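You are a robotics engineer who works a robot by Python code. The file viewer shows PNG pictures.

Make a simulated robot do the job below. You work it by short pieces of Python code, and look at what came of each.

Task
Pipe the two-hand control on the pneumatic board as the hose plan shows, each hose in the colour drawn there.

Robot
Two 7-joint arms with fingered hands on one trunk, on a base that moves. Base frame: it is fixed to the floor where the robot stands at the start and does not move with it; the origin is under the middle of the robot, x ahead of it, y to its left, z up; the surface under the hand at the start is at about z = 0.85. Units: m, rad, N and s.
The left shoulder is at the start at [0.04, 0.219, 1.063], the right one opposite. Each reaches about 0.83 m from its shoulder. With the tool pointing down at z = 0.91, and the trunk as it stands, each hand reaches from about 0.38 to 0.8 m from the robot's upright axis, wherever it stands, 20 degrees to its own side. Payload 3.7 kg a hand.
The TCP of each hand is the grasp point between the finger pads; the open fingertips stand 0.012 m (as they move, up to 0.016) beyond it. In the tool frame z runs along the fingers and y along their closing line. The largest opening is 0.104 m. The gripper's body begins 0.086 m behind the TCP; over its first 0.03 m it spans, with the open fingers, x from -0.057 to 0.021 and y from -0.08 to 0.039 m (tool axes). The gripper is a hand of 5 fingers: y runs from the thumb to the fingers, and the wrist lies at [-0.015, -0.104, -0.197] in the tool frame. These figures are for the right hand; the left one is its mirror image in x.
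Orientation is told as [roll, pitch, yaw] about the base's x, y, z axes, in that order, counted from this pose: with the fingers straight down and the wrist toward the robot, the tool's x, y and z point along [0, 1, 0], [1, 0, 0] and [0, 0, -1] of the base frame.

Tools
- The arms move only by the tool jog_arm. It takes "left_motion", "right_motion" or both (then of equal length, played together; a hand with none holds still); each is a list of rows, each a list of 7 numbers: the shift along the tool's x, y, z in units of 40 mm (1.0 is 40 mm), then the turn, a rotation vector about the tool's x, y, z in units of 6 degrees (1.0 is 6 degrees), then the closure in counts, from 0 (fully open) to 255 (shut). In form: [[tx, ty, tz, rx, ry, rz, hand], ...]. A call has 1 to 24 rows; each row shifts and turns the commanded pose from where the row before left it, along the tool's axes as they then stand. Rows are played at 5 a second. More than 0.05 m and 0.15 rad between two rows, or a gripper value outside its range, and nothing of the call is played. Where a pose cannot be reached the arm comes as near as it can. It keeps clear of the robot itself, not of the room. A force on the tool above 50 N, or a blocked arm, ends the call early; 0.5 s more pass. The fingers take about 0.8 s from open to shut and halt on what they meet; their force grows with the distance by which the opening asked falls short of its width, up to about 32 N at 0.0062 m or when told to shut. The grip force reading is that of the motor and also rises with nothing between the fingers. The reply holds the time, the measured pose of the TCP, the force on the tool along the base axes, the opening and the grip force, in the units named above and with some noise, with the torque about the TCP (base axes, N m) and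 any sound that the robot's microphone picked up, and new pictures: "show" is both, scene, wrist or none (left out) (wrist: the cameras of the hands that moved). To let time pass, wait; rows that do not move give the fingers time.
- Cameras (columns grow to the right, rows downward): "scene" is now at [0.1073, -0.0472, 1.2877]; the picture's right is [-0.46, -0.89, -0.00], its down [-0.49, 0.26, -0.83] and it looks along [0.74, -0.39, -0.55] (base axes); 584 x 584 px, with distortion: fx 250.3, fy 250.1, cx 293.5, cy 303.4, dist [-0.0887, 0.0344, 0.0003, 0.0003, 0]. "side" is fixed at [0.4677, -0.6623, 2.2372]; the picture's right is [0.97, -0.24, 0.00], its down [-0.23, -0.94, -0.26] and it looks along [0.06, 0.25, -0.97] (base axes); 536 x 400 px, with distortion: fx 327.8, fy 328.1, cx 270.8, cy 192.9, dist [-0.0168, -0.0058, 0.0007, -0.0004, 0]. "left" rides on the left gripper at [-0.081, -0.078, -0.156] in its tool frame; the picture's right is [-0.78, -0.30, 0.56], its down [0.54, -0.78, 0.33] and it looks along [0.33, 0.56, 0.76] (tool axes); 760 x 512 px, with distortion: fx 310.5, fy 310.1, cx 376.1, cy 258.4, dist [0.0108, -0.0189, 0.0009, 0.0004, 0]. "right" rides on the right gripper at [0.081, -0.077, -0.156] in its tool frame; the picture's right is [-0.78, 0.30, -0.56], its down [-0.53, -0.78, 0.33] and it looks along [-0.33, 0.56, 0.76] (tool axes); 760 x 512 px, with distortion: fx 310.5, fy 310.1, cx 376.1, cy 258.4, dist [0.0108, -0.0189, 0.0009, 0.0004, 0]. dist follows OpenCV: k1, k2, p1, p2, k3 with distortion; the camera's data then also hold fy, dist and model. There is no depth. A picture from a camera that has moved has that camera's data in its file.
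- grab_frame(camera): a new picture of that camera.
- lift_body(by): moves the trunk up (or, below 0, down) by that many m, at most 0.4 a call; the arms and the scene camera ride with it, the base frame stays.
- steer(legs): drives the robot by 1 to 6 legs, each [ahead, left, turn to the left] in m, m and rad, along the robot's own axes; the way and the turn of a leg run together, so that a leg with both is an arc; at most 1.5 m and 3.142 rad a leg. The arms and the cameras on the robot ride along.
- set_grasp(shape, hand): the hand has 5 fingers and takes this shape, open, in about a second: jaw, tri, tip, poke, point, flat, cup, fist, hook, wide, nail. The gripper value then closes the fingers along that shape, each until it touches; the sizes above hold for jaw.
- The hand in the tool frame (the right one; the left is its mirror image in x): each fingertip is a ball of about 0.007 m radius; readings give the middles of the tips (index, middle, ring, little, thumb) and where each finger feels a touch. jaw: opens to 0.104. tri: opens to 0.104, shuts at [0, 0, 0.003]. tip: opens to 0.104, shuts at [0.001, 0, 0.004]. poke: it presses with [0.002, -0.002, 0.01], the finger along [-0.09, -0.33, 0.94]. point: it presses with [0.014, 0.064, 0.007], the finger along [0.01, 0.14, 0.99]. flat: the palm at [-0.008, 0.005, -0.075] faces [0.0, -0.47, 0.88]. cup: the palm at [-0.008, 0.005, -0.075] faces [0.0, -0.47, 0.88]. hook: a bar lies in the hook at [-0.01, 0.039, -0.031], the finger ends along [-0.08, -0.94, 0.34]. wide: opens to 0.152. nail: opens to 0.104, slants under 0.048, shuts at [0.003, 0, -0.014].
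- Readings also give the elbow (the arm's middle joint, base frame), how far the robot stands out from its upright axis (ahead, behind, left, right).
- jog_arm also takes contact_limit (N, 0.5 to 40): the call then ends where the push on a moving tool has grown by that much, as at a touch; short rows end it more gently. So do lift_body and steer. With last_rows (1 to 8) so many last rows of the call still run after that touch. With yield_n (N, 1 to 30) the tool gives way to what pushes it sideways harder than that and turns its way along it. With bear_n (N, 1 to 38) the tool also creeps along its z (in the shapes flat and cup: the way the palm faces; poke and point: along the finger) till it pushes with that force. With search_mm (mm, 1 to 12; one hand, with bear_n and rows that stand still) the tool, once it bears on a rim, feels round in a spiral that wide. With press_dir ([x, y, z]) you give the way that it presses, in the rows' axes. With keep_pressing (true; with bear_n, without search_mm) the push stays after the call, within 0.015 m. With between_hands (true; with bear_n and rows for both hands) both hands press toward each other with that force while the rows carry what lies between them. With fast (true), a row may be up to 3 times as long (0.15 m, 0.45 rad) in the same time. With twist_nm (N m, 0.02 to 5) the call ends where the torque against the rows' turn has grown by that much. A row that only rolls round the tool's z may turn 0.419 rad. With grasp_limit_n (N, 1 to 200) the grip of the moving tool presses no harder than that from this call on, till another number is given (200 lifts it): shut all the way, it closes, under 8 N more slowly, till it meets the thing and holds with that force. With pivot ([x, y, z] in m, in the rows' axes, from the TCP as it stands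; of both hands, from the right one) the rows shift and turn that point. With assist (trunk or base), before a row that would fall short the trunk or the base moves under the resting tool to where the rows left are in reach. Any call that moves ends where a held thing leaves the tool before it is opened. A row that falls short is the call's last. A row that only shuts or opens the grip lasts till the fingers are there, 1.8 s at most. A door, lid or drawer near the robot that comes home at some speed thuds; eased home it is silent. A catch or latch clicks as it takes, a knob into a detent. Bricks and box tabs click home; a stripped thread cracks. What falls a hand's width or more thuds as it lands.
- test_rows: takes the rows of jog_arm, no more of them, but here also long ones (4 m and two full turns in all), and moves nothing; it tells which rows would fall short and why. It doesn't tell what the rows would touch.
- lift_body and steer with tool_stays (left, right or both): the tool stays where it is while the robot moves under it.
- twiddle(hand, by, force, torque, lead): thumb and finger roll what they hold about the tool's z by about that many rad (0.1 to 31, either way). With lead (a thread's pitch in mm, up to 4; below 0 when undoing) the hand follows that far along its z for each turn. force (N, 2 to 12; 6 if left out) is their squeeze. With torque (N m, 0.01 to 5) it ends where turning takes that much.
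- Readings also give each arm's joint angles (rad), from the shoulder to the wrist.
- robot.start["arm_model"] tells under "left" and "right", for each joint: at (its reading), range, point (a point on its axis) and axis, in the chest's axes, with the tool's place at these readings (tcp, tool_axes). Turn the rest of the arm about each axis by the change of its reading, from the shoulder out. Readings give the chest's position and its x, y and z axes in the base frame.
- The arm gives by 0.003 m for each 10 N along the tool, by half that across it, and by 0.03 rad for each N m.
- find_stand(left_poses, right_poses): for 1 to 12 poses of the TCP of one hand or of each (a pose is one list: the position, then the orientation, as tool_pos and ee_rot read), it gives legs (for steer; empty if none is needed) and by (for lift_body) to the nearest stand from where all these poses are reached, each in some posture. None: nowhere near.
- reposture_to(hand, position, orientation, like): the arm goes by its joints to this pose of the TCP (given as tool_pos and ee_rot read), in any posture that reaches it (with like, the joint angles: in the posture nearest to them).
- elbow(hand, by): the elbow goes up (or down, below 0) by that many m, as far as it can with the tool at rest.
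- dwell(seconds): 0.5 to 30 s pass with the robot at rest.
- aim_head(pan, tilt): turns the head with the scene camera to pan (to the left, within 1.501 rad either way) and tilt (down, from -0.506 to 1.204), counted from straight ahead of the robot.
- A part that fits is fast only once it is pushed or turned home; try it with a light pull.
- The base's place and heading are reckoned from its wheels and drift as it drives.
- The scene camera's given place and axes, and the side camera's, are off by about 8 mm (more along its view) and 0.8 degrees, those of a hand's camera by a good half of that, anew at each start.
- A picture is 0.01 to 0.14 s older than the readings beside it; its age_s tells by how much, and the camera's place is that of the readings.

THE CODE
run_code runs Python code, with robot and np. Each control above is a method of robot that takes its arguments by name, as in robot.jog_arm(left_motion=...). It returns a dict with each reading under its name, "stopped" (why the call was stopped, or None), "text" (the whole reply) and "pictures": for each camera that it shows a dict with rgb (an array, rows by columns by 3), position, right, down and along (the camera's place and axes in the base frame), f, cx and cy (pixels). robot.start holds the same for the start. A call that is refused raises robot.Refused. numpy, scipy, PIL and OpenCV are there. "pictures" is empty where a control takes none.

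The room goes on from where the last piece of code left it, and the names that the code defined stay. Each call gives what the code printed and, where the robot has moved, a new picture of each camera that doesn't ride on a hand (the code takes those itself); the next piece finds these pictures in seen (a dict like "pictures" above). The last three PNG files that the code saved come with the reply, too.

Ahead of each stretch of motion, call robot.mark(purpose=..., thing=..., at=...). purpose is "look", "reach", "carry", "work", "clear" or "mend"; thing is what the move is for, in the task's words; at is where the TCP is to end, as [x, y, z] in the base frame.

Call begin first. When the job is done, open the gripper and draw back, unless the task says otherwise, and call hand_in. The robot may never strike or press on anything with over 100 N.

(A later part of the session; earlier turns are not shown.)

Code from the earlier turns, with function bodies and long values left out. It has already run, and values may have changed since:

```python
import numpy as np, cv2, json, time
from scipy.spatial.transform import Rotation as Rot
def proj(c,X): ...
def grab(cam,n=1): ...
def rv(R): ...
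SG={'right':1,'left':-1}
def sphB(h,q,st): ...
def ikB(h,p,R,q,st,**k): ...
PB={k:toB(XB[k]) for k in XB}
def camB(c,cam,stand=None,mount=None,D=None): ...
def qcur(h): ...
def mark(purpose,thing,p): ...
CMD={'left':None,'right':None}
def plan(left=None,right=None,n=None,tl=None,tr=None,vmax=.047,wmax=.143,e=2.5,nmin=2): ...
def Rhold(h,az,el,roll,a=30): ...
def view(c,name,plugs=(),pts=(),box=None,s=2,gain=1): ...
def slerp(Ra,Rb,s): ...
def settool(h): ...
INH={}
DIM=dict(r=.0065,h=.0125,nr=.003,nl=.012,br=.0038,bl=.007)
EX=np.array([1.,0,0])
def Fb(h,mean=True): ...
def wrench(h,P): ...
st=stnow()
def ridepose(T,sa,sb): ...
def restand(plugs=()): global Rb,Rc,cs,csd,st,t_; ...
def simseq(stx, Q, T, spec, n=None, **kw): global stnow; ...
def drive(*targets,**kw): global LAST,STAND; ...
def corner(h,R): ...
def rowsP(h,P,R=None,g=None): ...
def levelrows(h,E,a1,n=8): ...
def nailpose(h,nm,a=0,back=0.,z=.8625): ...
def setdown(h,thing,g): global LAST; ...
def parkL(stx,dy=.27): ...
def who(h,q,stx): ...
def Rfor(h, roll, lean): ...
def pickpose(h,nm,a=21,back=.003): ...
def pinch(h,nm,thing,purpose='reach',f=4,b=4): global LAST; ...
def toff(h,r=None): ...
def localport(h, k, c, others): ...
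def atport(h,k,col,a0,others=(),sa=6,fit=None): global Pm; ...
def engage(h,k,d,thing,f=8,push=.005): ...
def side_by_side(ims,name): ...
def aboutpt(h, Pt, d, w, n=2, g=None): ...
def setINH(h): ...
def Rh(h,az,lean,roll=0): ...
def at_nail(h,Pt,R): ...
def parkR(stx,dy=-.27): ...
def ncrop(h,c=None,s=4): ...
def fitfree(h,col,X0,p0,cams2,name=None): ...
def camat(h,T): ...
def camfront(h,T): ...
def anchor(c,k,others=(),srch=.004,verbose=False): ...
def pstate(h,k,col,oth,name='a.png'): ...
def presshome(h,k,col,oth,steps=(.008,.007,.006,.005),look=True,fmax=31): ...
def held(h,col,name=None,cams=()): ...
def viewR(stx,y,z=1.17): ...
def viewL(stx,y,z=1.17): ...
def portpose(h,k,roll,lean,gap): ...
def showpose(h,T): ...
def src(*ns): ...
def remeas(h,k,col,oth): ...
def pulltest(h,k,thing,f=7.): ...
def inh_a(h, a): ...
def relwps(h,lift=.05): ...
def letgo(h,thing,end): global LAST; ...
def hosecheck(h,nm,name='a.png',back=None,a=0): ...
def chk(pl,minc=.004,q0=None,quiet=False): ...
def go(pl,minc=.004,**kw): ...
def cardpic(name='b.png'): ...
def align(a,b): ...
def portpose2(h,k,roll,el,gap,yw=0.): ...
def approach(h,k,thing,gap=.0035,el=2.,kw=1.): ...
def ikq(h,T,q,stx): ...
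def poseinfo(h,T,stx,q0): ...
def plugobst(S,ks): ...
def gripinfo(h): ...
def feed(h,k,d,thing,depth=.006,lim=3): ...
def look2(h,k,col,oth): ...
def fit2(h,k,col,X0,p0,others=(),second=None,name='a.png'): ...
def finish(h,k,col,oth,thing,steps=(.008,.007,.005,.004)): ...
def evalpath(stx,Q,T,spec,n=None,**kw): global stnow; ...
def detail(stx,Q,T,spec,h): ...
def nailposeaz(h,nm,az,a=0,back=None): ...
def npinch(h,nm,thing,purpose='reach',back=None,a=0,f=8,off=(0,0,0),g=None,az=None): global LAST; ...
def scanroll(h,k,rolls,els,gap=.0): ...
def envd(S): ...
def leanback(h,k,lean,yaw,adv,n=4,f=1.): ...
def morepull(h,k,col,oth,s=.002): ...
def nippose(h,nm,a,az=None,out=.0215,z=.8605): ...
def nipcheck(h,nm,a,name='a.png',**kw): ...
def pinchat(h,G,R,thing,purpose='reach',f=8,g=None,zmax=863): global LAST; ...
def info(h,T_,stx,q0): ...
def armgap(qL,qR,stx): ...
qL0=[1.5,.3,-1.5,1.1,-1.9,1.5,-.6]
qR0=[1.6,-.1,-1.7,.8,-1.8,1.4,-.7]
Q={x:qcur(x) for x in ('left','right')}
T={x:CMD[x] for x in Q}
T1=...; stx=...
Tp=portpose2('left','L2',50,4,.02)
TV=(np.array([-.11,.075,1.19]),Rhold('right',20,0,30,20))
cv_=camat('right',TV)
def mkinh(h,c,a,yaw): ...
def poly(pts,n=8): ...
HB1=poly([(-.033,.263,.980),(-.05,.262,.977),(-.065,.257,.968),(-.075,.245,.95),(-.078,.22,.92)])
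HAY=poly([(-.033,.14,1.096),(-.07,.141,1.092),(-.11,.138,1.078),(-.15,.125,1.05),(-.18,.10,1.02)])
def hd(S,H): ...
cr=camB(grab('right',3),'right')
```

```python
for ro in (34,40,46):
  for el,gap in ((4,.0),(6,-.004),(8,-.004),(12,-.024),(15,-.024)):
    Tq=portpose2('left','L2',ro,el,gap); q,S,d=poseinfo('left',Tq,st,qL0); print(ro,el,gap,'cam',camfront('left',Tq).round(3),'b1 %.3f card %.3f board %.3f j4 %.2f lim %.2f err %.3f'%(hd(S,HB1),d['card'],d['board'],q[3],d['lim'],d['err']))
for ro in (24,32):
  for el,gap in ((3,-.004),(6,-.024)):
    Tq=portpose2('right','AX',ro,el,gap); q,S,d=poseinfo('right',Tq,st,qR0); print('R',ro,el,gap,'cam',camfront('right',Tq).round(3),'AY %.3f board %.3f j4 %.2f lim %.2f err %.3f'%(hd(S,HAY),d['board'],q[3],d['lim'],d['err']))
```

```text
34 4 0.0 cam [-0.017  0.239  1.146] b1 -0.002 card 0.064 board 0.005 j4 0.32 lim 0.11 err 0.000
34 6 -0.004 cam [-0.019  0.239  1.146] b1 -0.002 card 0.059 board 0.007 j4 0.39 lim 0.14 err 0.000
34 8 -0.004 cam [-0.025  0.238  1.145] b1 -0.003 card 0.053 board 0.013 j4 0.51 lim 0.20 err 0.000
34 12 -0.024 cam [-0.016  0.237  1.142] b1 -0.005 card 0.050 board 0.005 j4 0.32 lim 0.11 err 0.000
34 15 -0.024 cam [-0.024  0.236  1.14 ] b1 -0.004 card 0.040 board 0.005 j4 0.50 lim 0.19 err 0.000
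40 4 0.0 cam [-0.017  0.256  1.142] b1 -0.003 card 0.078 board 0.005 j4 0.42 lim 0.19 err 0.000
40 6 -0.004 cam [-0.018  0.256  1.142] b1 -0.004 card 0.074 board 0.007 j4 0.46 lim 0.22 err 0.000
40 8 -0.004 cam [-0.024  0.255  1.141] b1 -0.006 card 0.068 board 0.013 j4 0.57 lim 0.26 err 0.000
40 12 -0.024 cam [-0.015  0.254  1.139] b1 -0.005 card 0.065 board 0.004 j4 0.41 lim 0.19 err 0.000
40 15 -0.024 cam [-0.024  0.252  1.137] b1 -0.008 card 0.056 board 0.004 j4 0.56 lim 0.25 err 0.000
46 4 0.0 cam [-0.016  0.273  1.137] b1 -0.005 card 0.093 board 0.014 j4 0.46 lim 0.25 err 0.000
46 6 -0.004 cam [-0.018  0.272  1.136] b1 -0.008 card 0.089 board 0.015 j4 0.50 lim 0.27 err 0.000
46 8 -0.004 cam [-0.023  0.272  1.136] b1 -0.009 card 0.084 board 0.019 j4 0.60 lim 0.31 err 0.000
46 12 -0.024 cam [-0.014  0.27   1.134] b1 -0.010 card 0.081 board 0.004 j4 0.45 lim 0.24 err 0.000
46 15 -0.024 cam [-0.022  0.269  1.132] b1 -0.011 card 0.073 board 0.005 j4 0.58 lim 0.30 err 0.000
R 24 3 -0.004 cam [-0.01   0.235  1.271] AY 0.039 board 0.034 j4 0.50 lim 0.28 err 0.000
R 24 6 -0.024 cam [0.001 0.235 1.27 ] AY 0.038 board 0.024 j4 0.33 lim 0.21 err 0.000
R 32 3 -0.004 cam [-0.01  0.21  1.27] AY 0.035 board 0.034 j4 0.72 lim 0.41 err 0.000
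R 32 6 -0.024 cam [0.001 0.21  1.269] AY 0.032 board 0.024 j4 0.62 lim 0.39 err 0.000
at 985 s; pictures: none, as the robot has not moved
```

```python
h='left'; k='L2'; oth=('AX','AA'); Tp=portpose2(h,k,40,5,.02); TV=(np.array([-.095,.09,1.19]),Rhold('right',0,0,30,22)); cv_=camat('right',TV); print(proj(cv_,PB['L2']),cv_['position'])
mark('carry','second yellow hose plug to L2',Tp[0])
pl=plan(left=[(np.array([-.125,.265,1.16]),slerp(CMD[h][1],Tp[1],.7),255),(Tp[0]+[-.008,.002,.05],Tp[1],255),Tp+(255,)],right=[TV+(255,)])
print('hand gap',np.linalg.norm(pl['left']['P']-pl['right']['P'],axis=1).round(2)); go(pl)
view(camB(grab('right',2),'right'),'b.png',s=1.3,gain=1.4); d=remeas(h,k,'y',oth); print(INH[h]); gripinfo('left'); gripinfo('right')
```

```text
[[258.567 355.368]] [-0.078  0.069  1.38 ]
hand gap [0.23 0.23 0.21 0.19 0.18 0.17 0.18 0.18 0.2  0.23 0.25 0.25]
rows 11
left card 0.068 gus 0.136 board 0.028 table 0.095 wall 0.048 other 0.076 chest 0.094 -err -0.000 lim 0.212
right card 0.078 gus 0.212 board 0.089 table 0.322 wall 0.173 other 0.076 chest 0.145 -err -0.000 lim 0.176
  ! left joints allow a turn about the tool's z of: [2.967, -0.175]
  ! right joints allow a turn about the tool's z of: [3.491, -2.443]
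l p [-76.  201.9 966.2] F [-0.6  0.2  0.3] T [ 0.02 -0.04 -0.01] w 0.0000 gf 4 q [ 1.48 -0.04 -1.62  0.77 -1.68  1.3  -0.77] sw 91 dev [ 2.1 -2.1  1.5] 0.2deg
r p [ -94.2   90.3 1192.3] F [-0.3  0.7 -1. ] T [-0.04 -0.04  0.02] w 0.0000 gf 4 q [ 1.91  0.53 -1.56  1.42 -1.66  1.8  -0.27] sw 92 dev [0.8 0.3 2.3] 0.3deg
   2-view: tip->port [18.8 -6.4  4.3] dir [ 0.993  0.122 -0.011] edges [104, 37] tips-plug [-31.6  -4.5  -2.4]
(array([-0.035, -0.001, -0.006]), array([-0.977,  0.051,  0.208]))
   sep 10.2 gf 3.8 touch None
   sep 14.0 gf 3.7 touch None
at 989 s; pictures: scene, side, b.png, a.png
```

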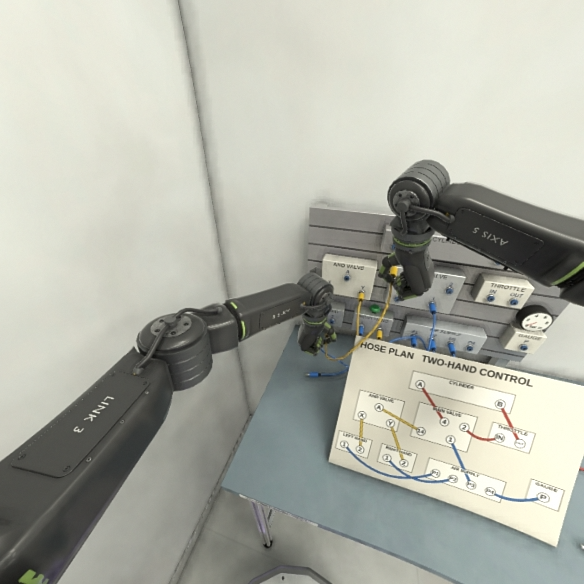

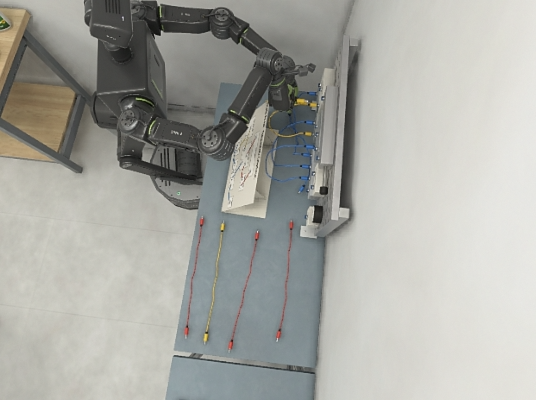

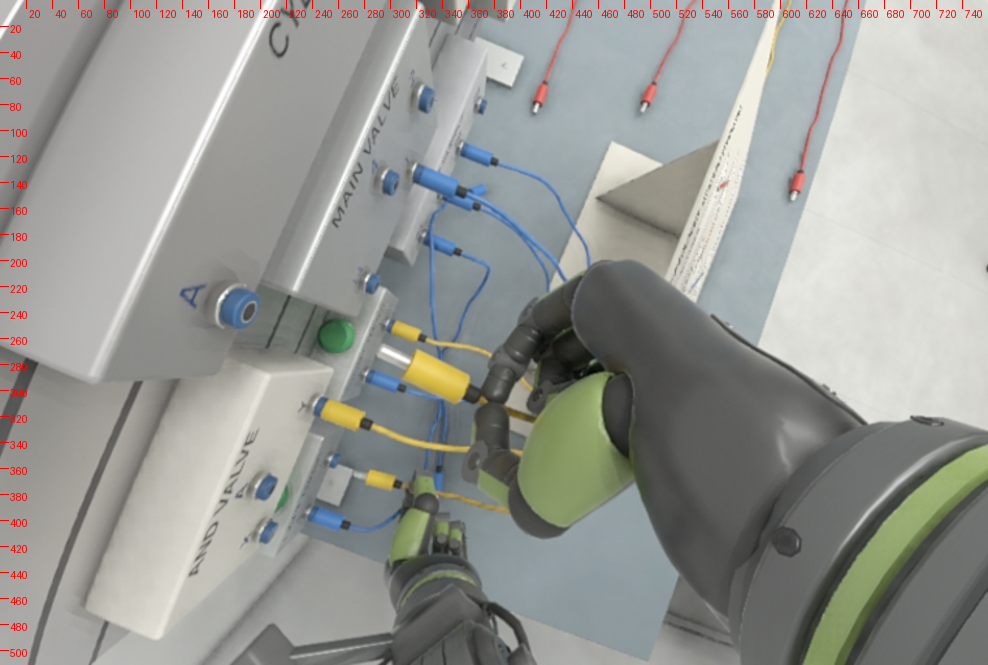

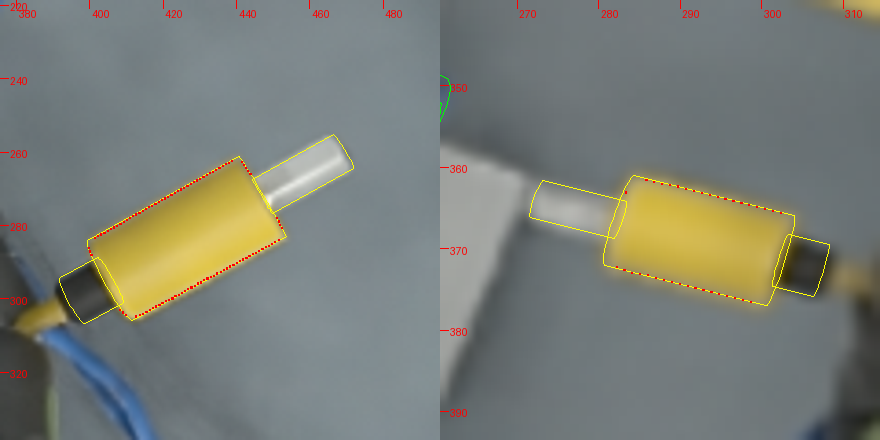

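```python
approach(h,k,'second yellow hose plug to L2',el=3); d=remeas(h,k,'y',oth); print(Fb(h),camfront(h,CMD[h])); gripinfo(h)
```

```text
camera [-0.028  0.251  1.146] at engagement x -0.020 plug dir [0.999 0.    0.052]
rows 3
left card 0.070 gus 0.140 board 0.017 table 0.096 wall 0.122 other 0.080 chest 0.091 -err -0.000 lim 0.323
   2-view: tip->port [ 3.8  1.3 -3.2] dir [ 0.995 -0.035  0.097] edges [108, 36] tips-plug [-32.7  -0.5  -7.2]
[-0.8 -0.9 -0.5] [-0.029  0.251  1.145]
   sep 10.2 gf 6.3 touch None
at 992 s; pictures: scene, side, a.png
```

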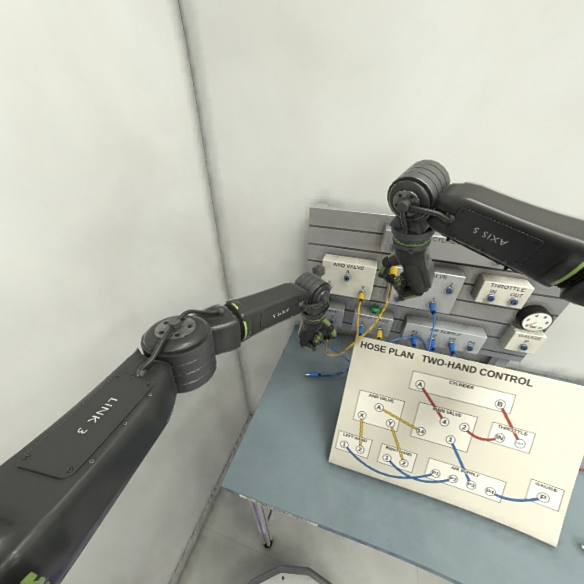

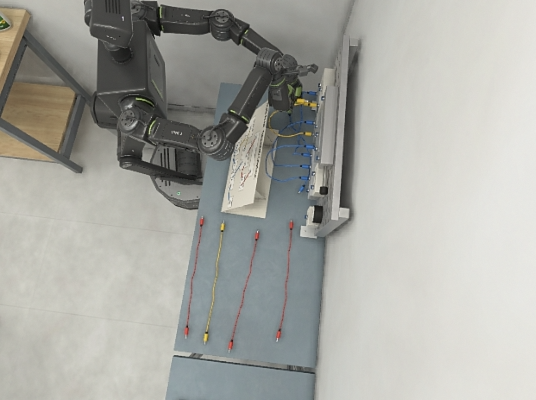

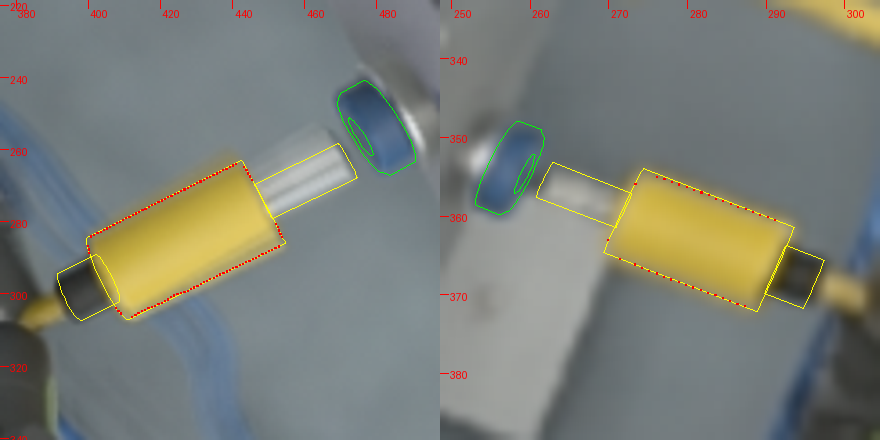

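```python
d=remeas(h,k,'y',oth); d=remeas(h,k,'y',oth)
```

```text
2-view: tip->port [ 3.4 -1.8  4.3] dir [ 0.999  0.032 -0.042] edges [103, 37] tips-plug [-32.5  -1.1  -2.4]
   2-view: tip->port [ 3.4 -1.8  4.5] dir [ 0.998  0.03  -0.048] edges [103, 36] tips-plug [-32.5  -1.1  -2.4]
at 992 s; pictures: a.png
```

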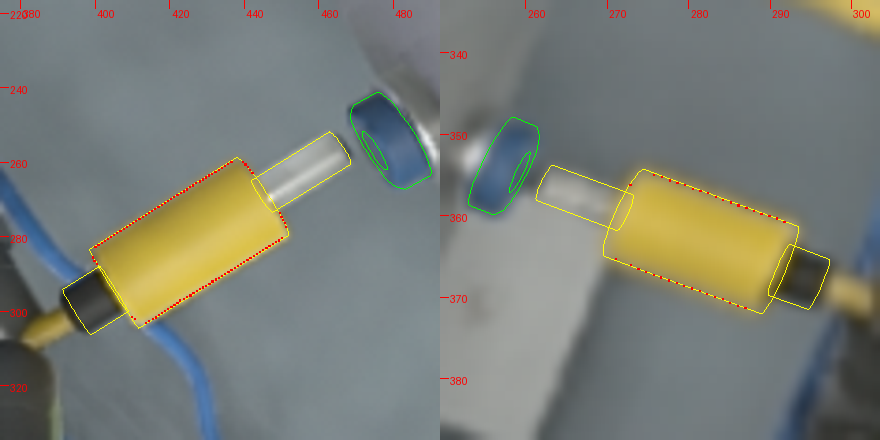

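```python
def approach(h,k,thing,gap=.0035,el=2.,kw=1.,**kwargs):
    tip=fit2.X+fit2.p*(DIM['h']+DIM['nl']); d=PB[k]-tip; w=rv(align(fit2.p,[1,0,np.tan(np.radians(el))]))*kw
    dd=d-EX*gap; mark('carry',thing,CMD[h][0]+dd); n=max(2,int(np.ceil(np.linalg.norm(dd)/.006)))
    p,R=CMD[h]; S=np.linspace(0,1,n+1)[1:]; SL=np.minimum(1,S*1.4); Qs=[Rot.from_rotvec(w*s).as_matrix() for s in SL]
    pl=rowsP(h,[tip+np.r_[dd[0]*s,dd[1:]*sl]+Q@(p-tip) for s,sl,Q in zip(S,SL,Qs)],[Q@R for Q in Qs]); showpose(h,(pl[h]['P'][-1],pl[h]['R'][-1]))
    return go(pl,contact_limit=3,quiet=True,**kwargs)
def settle(h,k,col,oth):
    grab(h,6); return remeas(h,k,col,oth)
approach(h,k,'second yellow hose plug to L2',el=1,grasp_limit_n=14); d=settle(h,k,'y',oth); print(Fb(h),camfront(h,CMD[h])); gripinfo(h)
```

```text
camera [-0.039  0.25   1.149] at engagement x -0.030 plug dir [1.    0.    0.017]
rows 2
left card 0.071 gus 0.146 board 0.024 table 0.097 wall 0.130 other 0.089 chest 0.096 -err -0.000 lim 0.372
   2-view: tip->port [ 3.9 -0.1  0.4] dir [1.    0.015 0.013] edges [104, 36] tips-plug [-32.5  -1.1  -5.3]
[-0.9 -0.4  0.4] [-0.039  0.249  1.148]
   sep 10.2 gf 6.6 touch None
at 994 s; pictures: scene, side, a.png
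```

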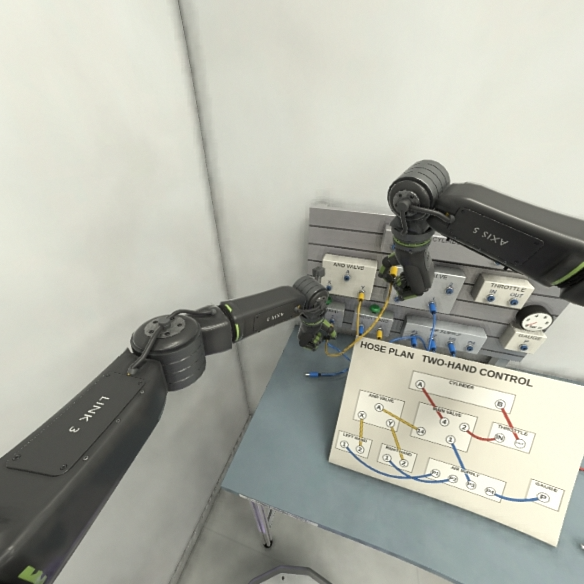

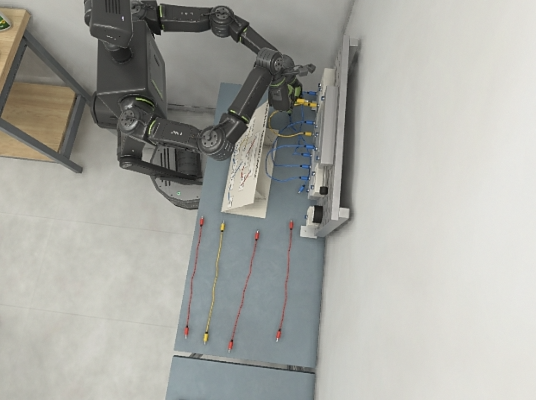

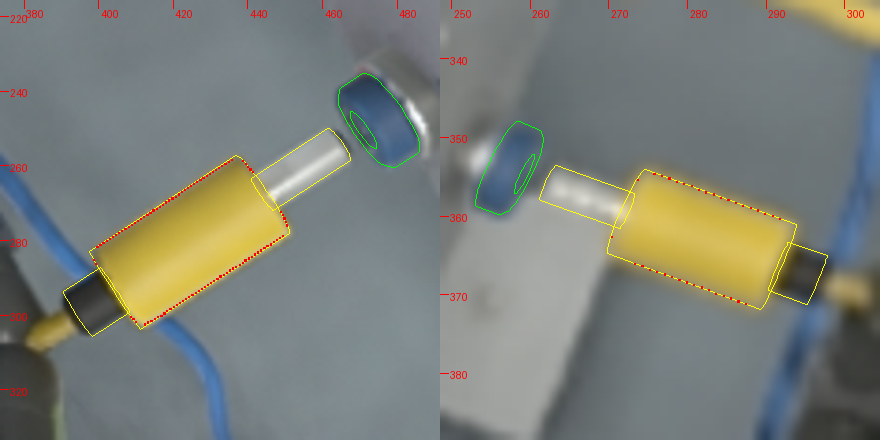

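```python
feed(h,k,d,'second yellow hose plug into L2'); print(Fb(h)); d=settle(h,k,'y',oth); print(camfront(h,CMD[h])); gripinfo(h)
```

```text
STOPPED stopped in row 6 (left hand): the force on the tool changed by as much as was asked; the commanded pose now lies on the row's line, as far along as the tool got
  ! left joints allow a turn about the tool's z of: [2.443, -0.175]
  ! stopped in row 6 (left hand): the force on the tool changed by as much as was asked; the commanded pose now lies on the row's line, as far along as the tool got
l p [-56.5 204.2 966.3] F [-2.7 -1.1 -1.6] T [-0.05 -0.04  0.16] w 0.0000 gf 14 q [ 1.47 -0.03 -1.63  0.76 -1.72  1.17 -0.93] sw 91 dev [-4.7  0.8  0.1] 0.2deg
[-2.7 -1.1 -1.6]
   2-view: tip->port [-0.2 -0.6 -0.7] dir [1.    0.01  0.011] edges [104, 35] tips-plug [-33.6  -2.5  -3.9]
[-0.035  0.249  1.15 ]
   sep 8.3 gf 14.0 touch None
at 996 s; pictures: scene, side, a.png
```

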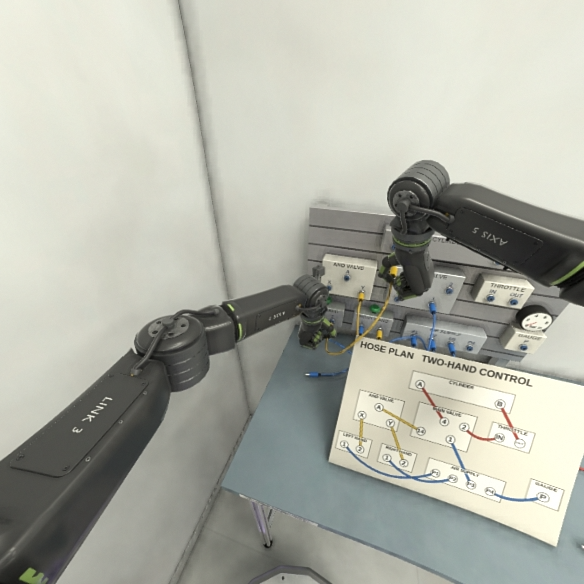

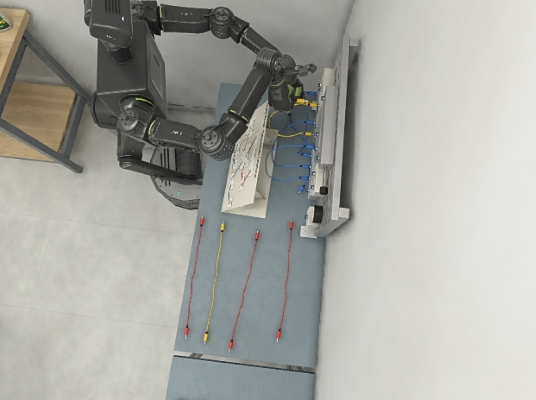

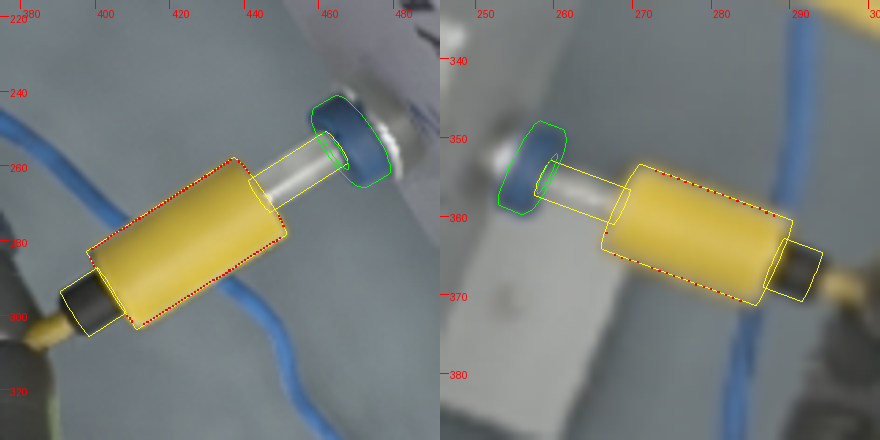

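```python
tip=fit2.X+fit2.p*(DIM['h']+DIM['nl']); mark('mend','second yellow hose plug to L2, clear the hose at L1',CMD[h][0]-EX*.004)
p_,R_=CMD[h]; S_=[0,.33,.66,1]; Qs=[Rot.from_rotvec(EX*np.radians(19)*s).as_matrix() for s in S_]
pl=rowsP(h,[tip+np.array([-.005,-.0006,-.0007])*min(1,.7+s)+Q_@(p_-tip) for s,Q_ in zip(S_,Qs)],[Q_@R_ for Q_ in Qs]); Te=(pl[h]['P'][-1],pl[h]['R'][-1]); print(camfront(h,Te))
for dx in (0,.01,.028):
    q,S,d_=poseinfo(h,(Te[0]+EX*dx,Te[1]),st,qcur(h)); print(dx,q.round(2),'err %.3f lim %.2f card %.3f board %.3f b1 %.3f AY %.3f'%(d_['err'],d_['lim'],d_['card'],d_['board'],hd(S,HB1),hd(S,HAY)))
chk(pl)
```

```text
[-0.04   0.191  1.152]
0 [ 1.52 -0.2  -1.79  0.66 -1.85  1.32 -0.87] err 0.000 lim 0.20 card 0.023 board 0.025 b1 0.002 AY 0.035
0.01 [ 1.51 -0.26 -1.78  0.52 -1.84  1.3  -0.95] err 0.000 lim 0.14 card 0.027 board 0.016 b1 0.000 AY 0.033
0.028 [ 1.45 -0.27 -1.57  0.45 -2.05  1.32 -1.01] err 0.012 lim 0.13 card 0.033 board 0.006 b1 -0.003 AY 0.036
rows 4
left card 0.023 gus 0.139 board 0.025 table 0.098 wall 0.133 other 0.042 chest 0.079 -err -0.000 lim 0.202
at 996 s; pictures: none, as the robot has not moved
```

```python
Qs=[Rot.from_rotvec(EX*np.radians(18)*s).as_matrix() for s in S_]
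pl=rowsP(h,[tip+np.array([-.0045,-.0006,-.0007])*min(1,.7+s)+Q_@(p_-tip) for s,Q_ in zip(S_,Qs)],[Q_@R_ for Q_ in Qs]); go(pl,quiet=True); d=settle(h,k,'y',oth); print(Fb(h),camfront(h,CMD[h])); gripinfo(h)
view(camB(grab('right',3),'right'),'b.png',box=(220,330,380,450),s=6,gain=1.4)
```

```text
rows 4
left card 0.025 gus 0.139 board 0.024 table 0.098 wall 0.132 other 0.044 chest 0.079 -err -0.000 lim 0.211
   2-view: tip->port [4.7 6.2 2.6] dir [ 0.996 -0.07  -0.05 ] edges [105, 36] tips-plug [-31.5   3.9  -3.2]
[-0.1 -0.5 -0.6] [-0.04   0.195  1.153]
   sep 10.7 gf 6.3 touch None
at 998 s; pictures: scene, side, a.png, b.png
```

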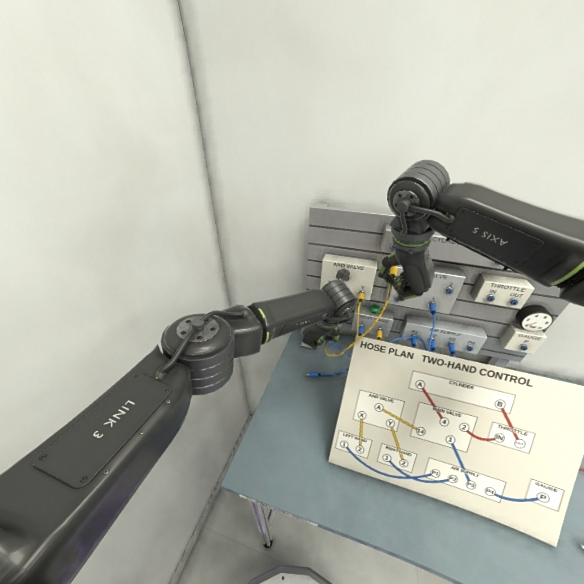

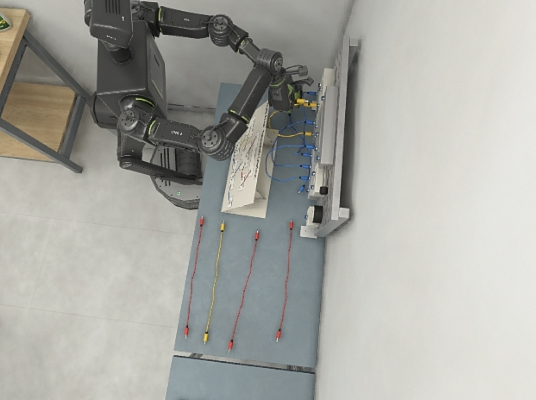

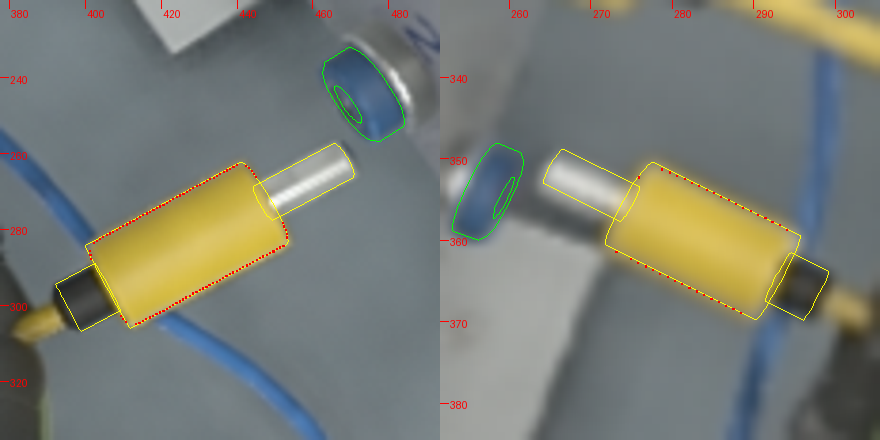

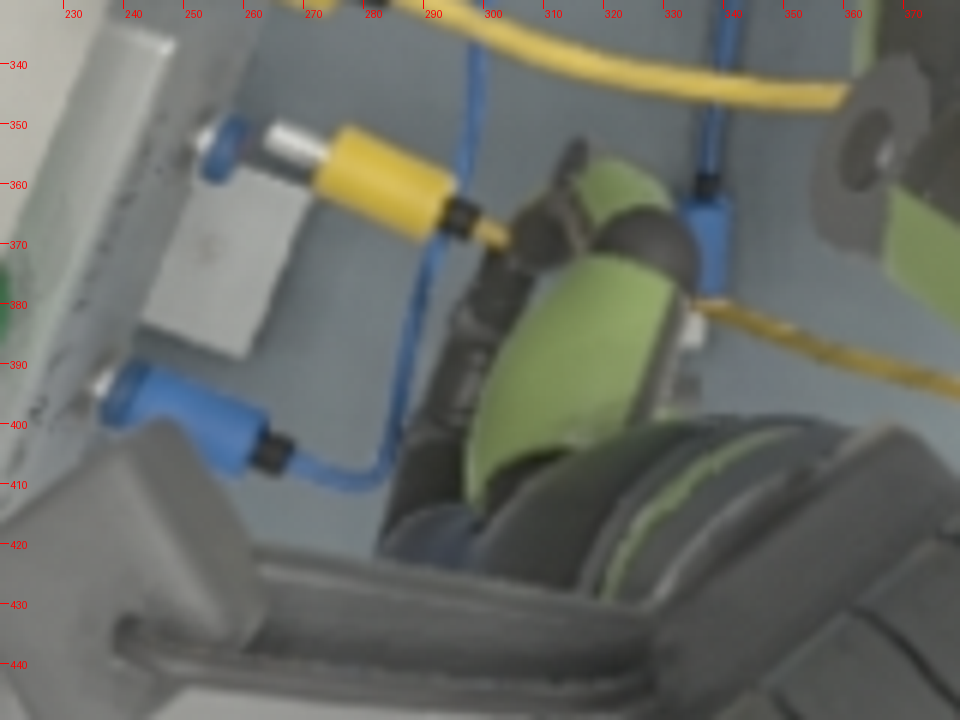

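```python
approach(h,k,'second yellow hose plug to L2',el=0,kw=.7,gap=.003); d=settle(h,k,'y',oth); print(Fb(h),camfront(h,CMD[h])); gripinfo(h)
```

```text
camera [-0.043  0.2    1.155] at engagement x -0.035 plug dir [ 1.    -0.021 -0.015]
rows 2
left card 0.022 gus 0.143 board 0.023 table 0.101 wall 0.137 other 0.049 chest 0.082 -err -0.000 lim 0.237
   2-view: tip->port [ 3.2 -0.8 -0.4] dir [ 1.    -0.025  0.019] edges [105, 35] tips-plug [-32.4   1.6  -5. ]
[-0.5 -0.7  1. ] [-0.045  0.2    1.153]
   sep 10.7 gf 6.8 touch None
at 1000 s; pictures: scene, side, a.png
```

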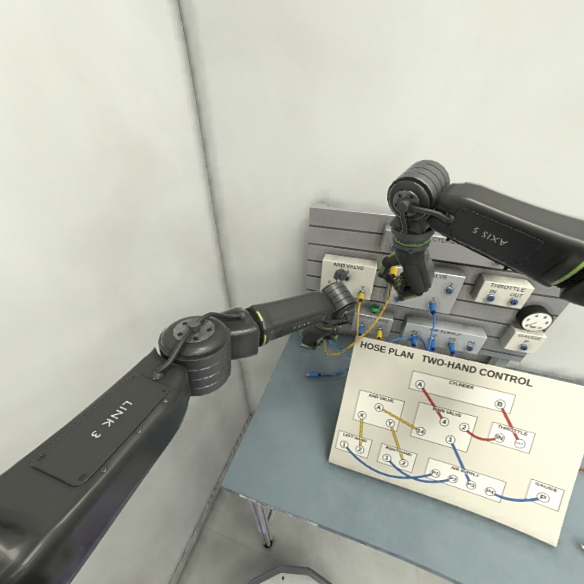

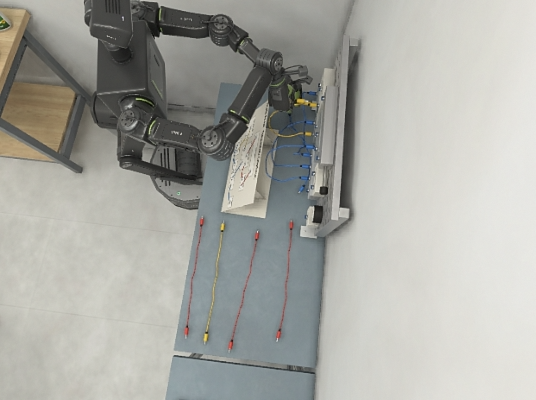

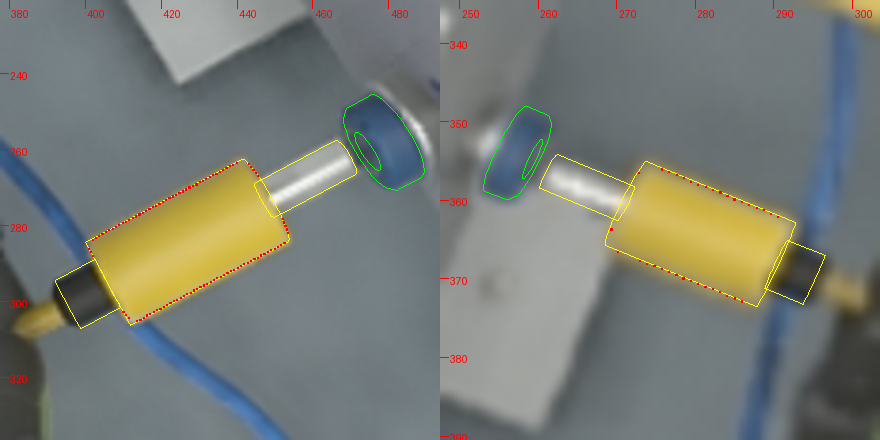

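```python
feed(h,k,d,'second yellow hose plug into L2'); print(wrench(h,PB[k])); d=settle(h,k,'y',oth); print(camfront(h,CMD[h])); gripinfo(h)
view(camB(grab('right',3),'right'),'b.png',box=(220,330,380,450),s=6,gain=1.4)
```

```text
STOPPED stopped in row 6 (left hand): the force on the tool changed by as much as was asked; the commanded pose now lies on the row's line, as far along as the tool got
  ! left joints allow a turn about the tool's z of: [2.793, -0.175]
  ! stopped in row 6 (left hand): the force on the tool changed by as much as was asked; the commanded pose now lies on the row's line, as far along as the tool got
l p [-58.1 208.6 964.5] F [-2.6 -0.4 -0.2] T [ 0.01 -0.05  0.14] w 0.0000 gf 9 q [ 1.48 -0.17 -1.68  0.7  -1.98  1.33 -0.8 ] sw 94 dev [-6.9 -2.1 -0.7] 0.2deg
(array([-2.6, -0.4, -0.2]), array([ 0.003, -0.019,  0.162]))
   2-view: tip->port [ 1.4  2.6 -3.3] dir [ 0.994 -0.087  0.072] edges [105, 34] tips-plug [-29.7   3.6  -5.3]
[-0.04   0.199  1.154]
   sep 8.5 gf 9.4 touch None
at 1002 s; pictures: scene, side, a.png, b.png
```

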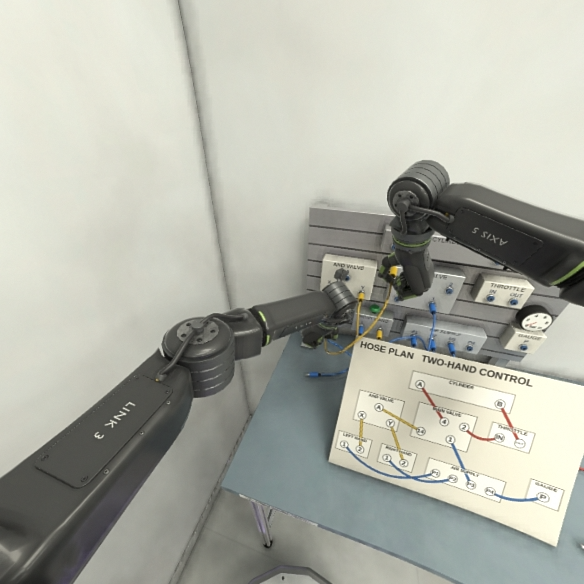

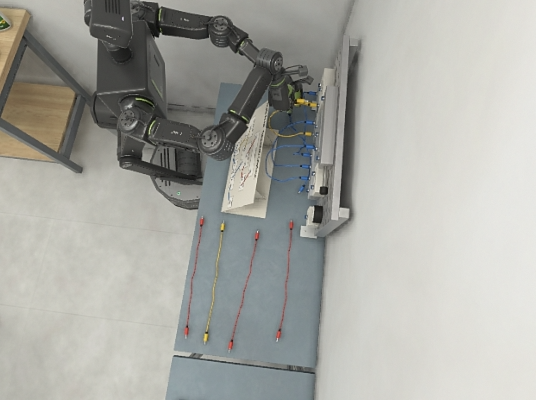

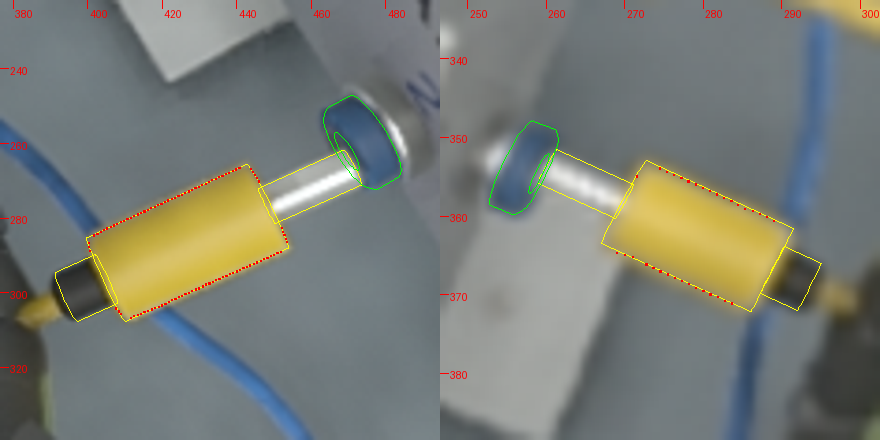

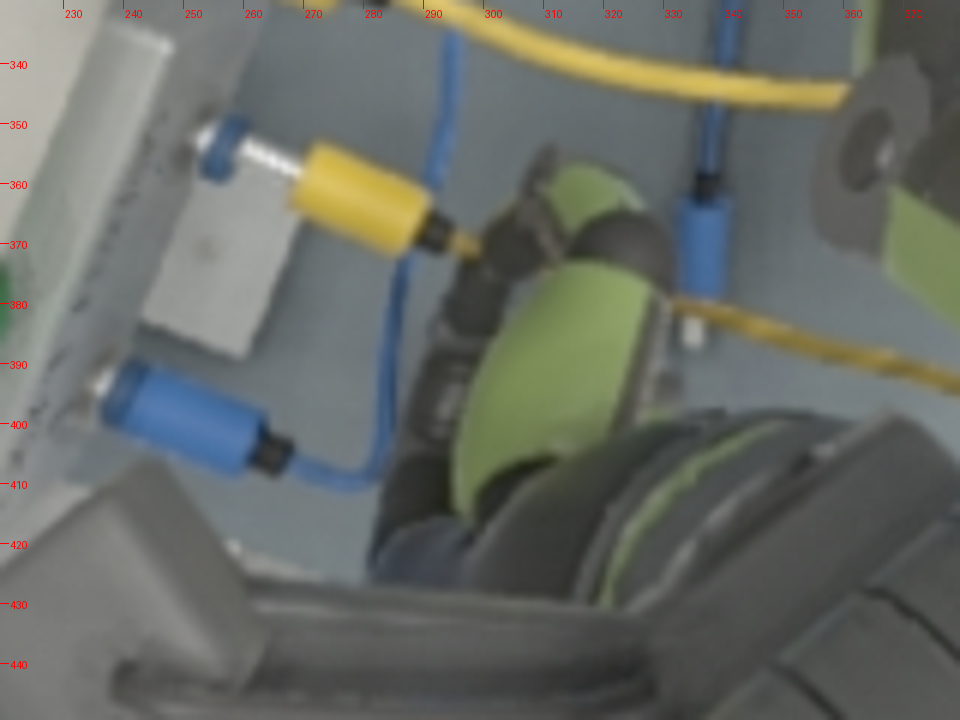

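```python
HR1=poly([(-.033,.123,.981),(-.07,.122,.975),(-.11,.11,.96),(-.14,.08,.945)]); HB1b=poly([(-.033,.263,.980),(-.053,.262,.977),(-.062,.25,.96),(-.07,.22,.93)])
print(INH['right'])
for ro in (16,22,28,34):
  for el,gap in ((3,-.004),(6,-.026),(10,-.026)):
    Tq=portpose2('right','L2',ro,el,gap); q,S,d_=poseinfo('right',Tq,st,qR0); print('R',ro,el,gap,'cam',camfront('right',Tq).round(3),'b1 %.3f AY %.3f R1 %.3f card %.3f board %.3f j4 %.2f lim %.2f err %.3f'%(hd(S,HB1b),hd(S,HAY),hd(S,HR1),d_['card'],d_['board'],q[3],d_['lim'],d_['err']))
for ro in (25,35):
  for el,gap in ((3,-.004),(6,-.026)):
    Tq=portpose2('left','AX',ro,el,gap); q,S,d_=poseinfo('left',Tq,st,qL0); print('L',ro,el,gap,'cam',camfront('left',Tq).round(3),'AY %.3f board %.3f j4 %.2f lim %.2f err %.3f'%(hd(S,HAY),d_['board'],q[3],d_['lim'],d_['err']))
```

```text
(array([ 0.031, -0.001, -0.004]), array([ 0.978, -0.026,  0.208]))
R 16 3 -0.004 cam [-0.01   0.239  1.154] b1 0.016 AY 0.037 R1 0.040 card 0.046 board -0.001 j4 0.39 lim 0.22 err 0.000
R 16 6 -0.026 cam [0.003 0.239 1.153] b1 0.025 AY 0.039 R1 0.037 card 0.043 board -0.009 j4 0.21 lim 0.14 err 0.005
R 16 10 -0.026 cam [-0.009  0.24   1.151] b1 0.020 AY 0.045 R1 0.039 card 0.037 board -0.000 j4 0.36 lim 0.20 err 0.000
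R 22 3 -0.004 cam [-0.01   0.221  1.156] b1 0.016 AY 0.032 R1 0.039 card 0.038 board -0.001 j4 0.62 lim 0.35 err 0.000
R 22 6 -0.026 cam [0.003 0.221 1.155] b1 0.024 AY 0.037 R1 0.036 card 0.035 board -0.013 j4 0.44 lim 0.28 err 0.000
R 22 10 -0.026 cam [-0.009  0.222  1.153] b1 0.024 AY 0.040 R1 0.035 card 0.027 board -0.000 j4 0.60 lim 0.34 err 0.000
R 28 3 -0.004 cam [-0.01   0.202  1.157] b1 0.016 AY 0.026 R1 0.036 card 0.036 board -0.001 j4 0.76 lim 0.45 err 0.000
R 28 6 -0.026 cam [0.003 0.203 1.156] b1 0.024 AY 0.027 R1 0.033 card 0.031 board -0.013 j4 0.63 lim 0.40 err 0.000
R 28 10 -0.026 cam [-0.009  0.204  1.154] b1 0.024 AY 0.029 R1 0.032 card 0.024 board -0.000 j4 0.75 lim 0.44 err 0.000
R 34 3 -0.004 cam [-0.01   0.184  1.155] b1 0.017 AY 0.016 R1 0.033 card 0.035 board -0.001 j4 0.87 lim 0.54 err 0.000
R 34 6 -0.026 cam [0.003 0.184 1.154] b1 0.024 AY 0.016 R1 0.029 card 0.030 board -0.013 j4 0.76 lim 0.50 err 0.000
R 34 10 -0.026 cam [-0.009  0.185  1.152] b1 0.025 AY 0.018 R1 0.027 card 0.023 board -0.000 j4 0.86 lim 0.53 err 0.000
L 25 3 -0.004 cam [-0.031  0.23   1.266] AY 0.062 board 0.045 j4 0.62 lim 0.24 err 0.000
L 25 6 -0.026 cam [-0.018  0.23   1.264] AY 0.061 board 0.025 j4 0.44 lim 0.15 err 0.000
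L 35 3 -0.004 cam [-0.03   0.26   1.264] AY 0.060 board 0.046 j4 0.70 lim 0.33 err 0.000
L 35 6 -0.026 cam [-0.017  0.259  1.262] AY 0.062 board 0.025 j4 0.55 lim 0.26 err 0.000
at 1002 s; pictures: none, as the robot has not moved
```

```python
def hoseclear(pl,h,Hs,stx=None):
    q=qcur(h); out=[]
    for P_,R_ in zip(pl[h]['P'],pl[h]['R']):
        q,e=ikB(h,P_,R_,q,stx or st); S=sphB(h,q,stx or st); out.append([hd(S,H) for H in Hs])
    return np.array(out)
pL,RL=CMD['left']; pR,RR=CMD['right']; Tp=portpose2('right','L2',22,6,.02); TV=(np.array([-.115,.405,1.09]),Rhold('left',-25,0,25,18)); cv_=camat('left',TV); print(proj(cv_,PB['L2']),cv_['position'])
pl=plan(left=[(pL+[-.03,0,.012],RL,255),(np.array([-.125,.30,1.04]),slerp(RL,TV[1],.5),255),(TV[0]+[0,.01,.01],TV[1],255),TV+(255,)],tl=[.18,.45,.75,1],
        right=[(pR+[-.002,0,.002],RR,255),(np.array([-.10,.16,1.185]),slerp(RR,Tp[1],.4),255),(np.array([-.095,.24,1.11]),Tp[1],255),(np.array([-.088,.23,1.02]),Tp[1],255),Tp+(255,)],tr=[.2,.48,.68,.85,1],n=18)
chk(pl); print(np.linalg.norm(pl['left']['P']-pl['right']['P'],axis=1).round(2)); print(hoseclear(pl,'right',[HAY,HB1,HR1]).T.round(3)); print(hoseclear(pl,'left',[HAY,HB1]).T.round(3))
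```

```text
[[660.66  357.274]] [-0.088  0.396  1.277]
rows 18
left card 0.021 gus 0.131 board 0.023 table 0.100 wall 0.027 other 0.035 chest 0.081 -err -0.000 lim 0.232
right card 0.036 gus 0.088 board 0.033 table 0.099 wall 0.138 other 0.035 chest 0.095 -err -0.000 lim 0.179
[0.26 0.26 0.26 0.25 0.25 0.24 0.23 0.22 0.21 0.2  0.18 0.16 0.17 0.18 0.19 0.21 0.22 0.23 0.23]
[[0.101 0.101 0.102 0.102 0.103 0.101 0.094 0.086 0.08  0.078 0.073 0.068 0.058 0.045 0.03  0.02  0.025 0.029 0.031]
 [0.262 0.262 0.263 0.263 0.264 0.262 0.254 0.243 0.231 0.219 0.19  0.154 0.123 0.093 0.064 0.039 0.021 0.014 0.013]
 [0.201 0.201 0.202 0.203 0.203 0.202 0.2   0.197 0.195 0.193 0.184 0.171 0.152 0.124 0.095 0.072 0.053 0.042 0.039]]
[[ 0.036  0.037  0.04   0.043  0.048  0.065  0.083  0.107  0.133  0.159  0.19   0.22   0.244  0.253  0.253  0.252  0.248  0.244  0.243]
 [-0.002 -0.001  0.004  0.013  0.021  0.028  0.04   0.062  0.086  0.107  0.132  0.16   0.181  0.19   0.19   0.188  0.184  0.179  0.177]]
at 1002 s; pictures: none, as the robot has not moved
```

```python
TV=(np.array([-.115,.395,1.09]),Rhold('left',-25,0,25,18))
pl=plan(left=[(pL+[-.03,0,.012],RL,255),(np.array([-.125,.30,1.04]),slerp(RL,TV[1],.5),255),(TV[0]+[0,.012,.01],TV[1],255),TV+(255,)],tl=[.18,.45,.75,1],
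        right=[(pR+[-.002,0,.002],RR,255),(np.array([-.10,.155,1.185]),slerp(RR,Tp[1],.4),255),(np.array([-.095,.235,1.11]),Tp[1],255),(np.array([-.088,.228,1.02]),Tp[1],255),Tp+(255,)],tr=[.2,.48,.68,.85,1],n=18)
h='right'; mark('mend','second yellow hose plug to L2, with the other hand',Tp[0]); go(pl,quiet=True); d=settle(h,k,'y',oth); print(INH[h]); gripinfo('left'); gripinfo('right'); view(camB(grab('left',3),'left'),'b.png',s=1.4,gain=1.4)
```

```text
rows 18
left card 0.021 gus 0.131 board 0.023 table 0.100 wall 0.029 other 0.034 chest 0.081 -err -0.000 lim 0.232
right card 0.036 gus 0.088 board 0.033 table 0.099 wall 0.138 other 0.034 chest 0.098 -err -0.000 lim 0.178
   2-view: tip->port [18.6 -2.  -4.9] dir [0.987 0.014 0.161] edges [106, 68] tips-plug [-30.7  -0.8  -4.2]
(array([ 0.033, -0.003, -0.004]), array([ 0.986, -0.061,  0.157]))
   sep 7.6 gf 6.7 touch None
   sep 13.4 gf 3.5 touch None
at 1009 s; pictures: scene, side, a.png, b.png
```

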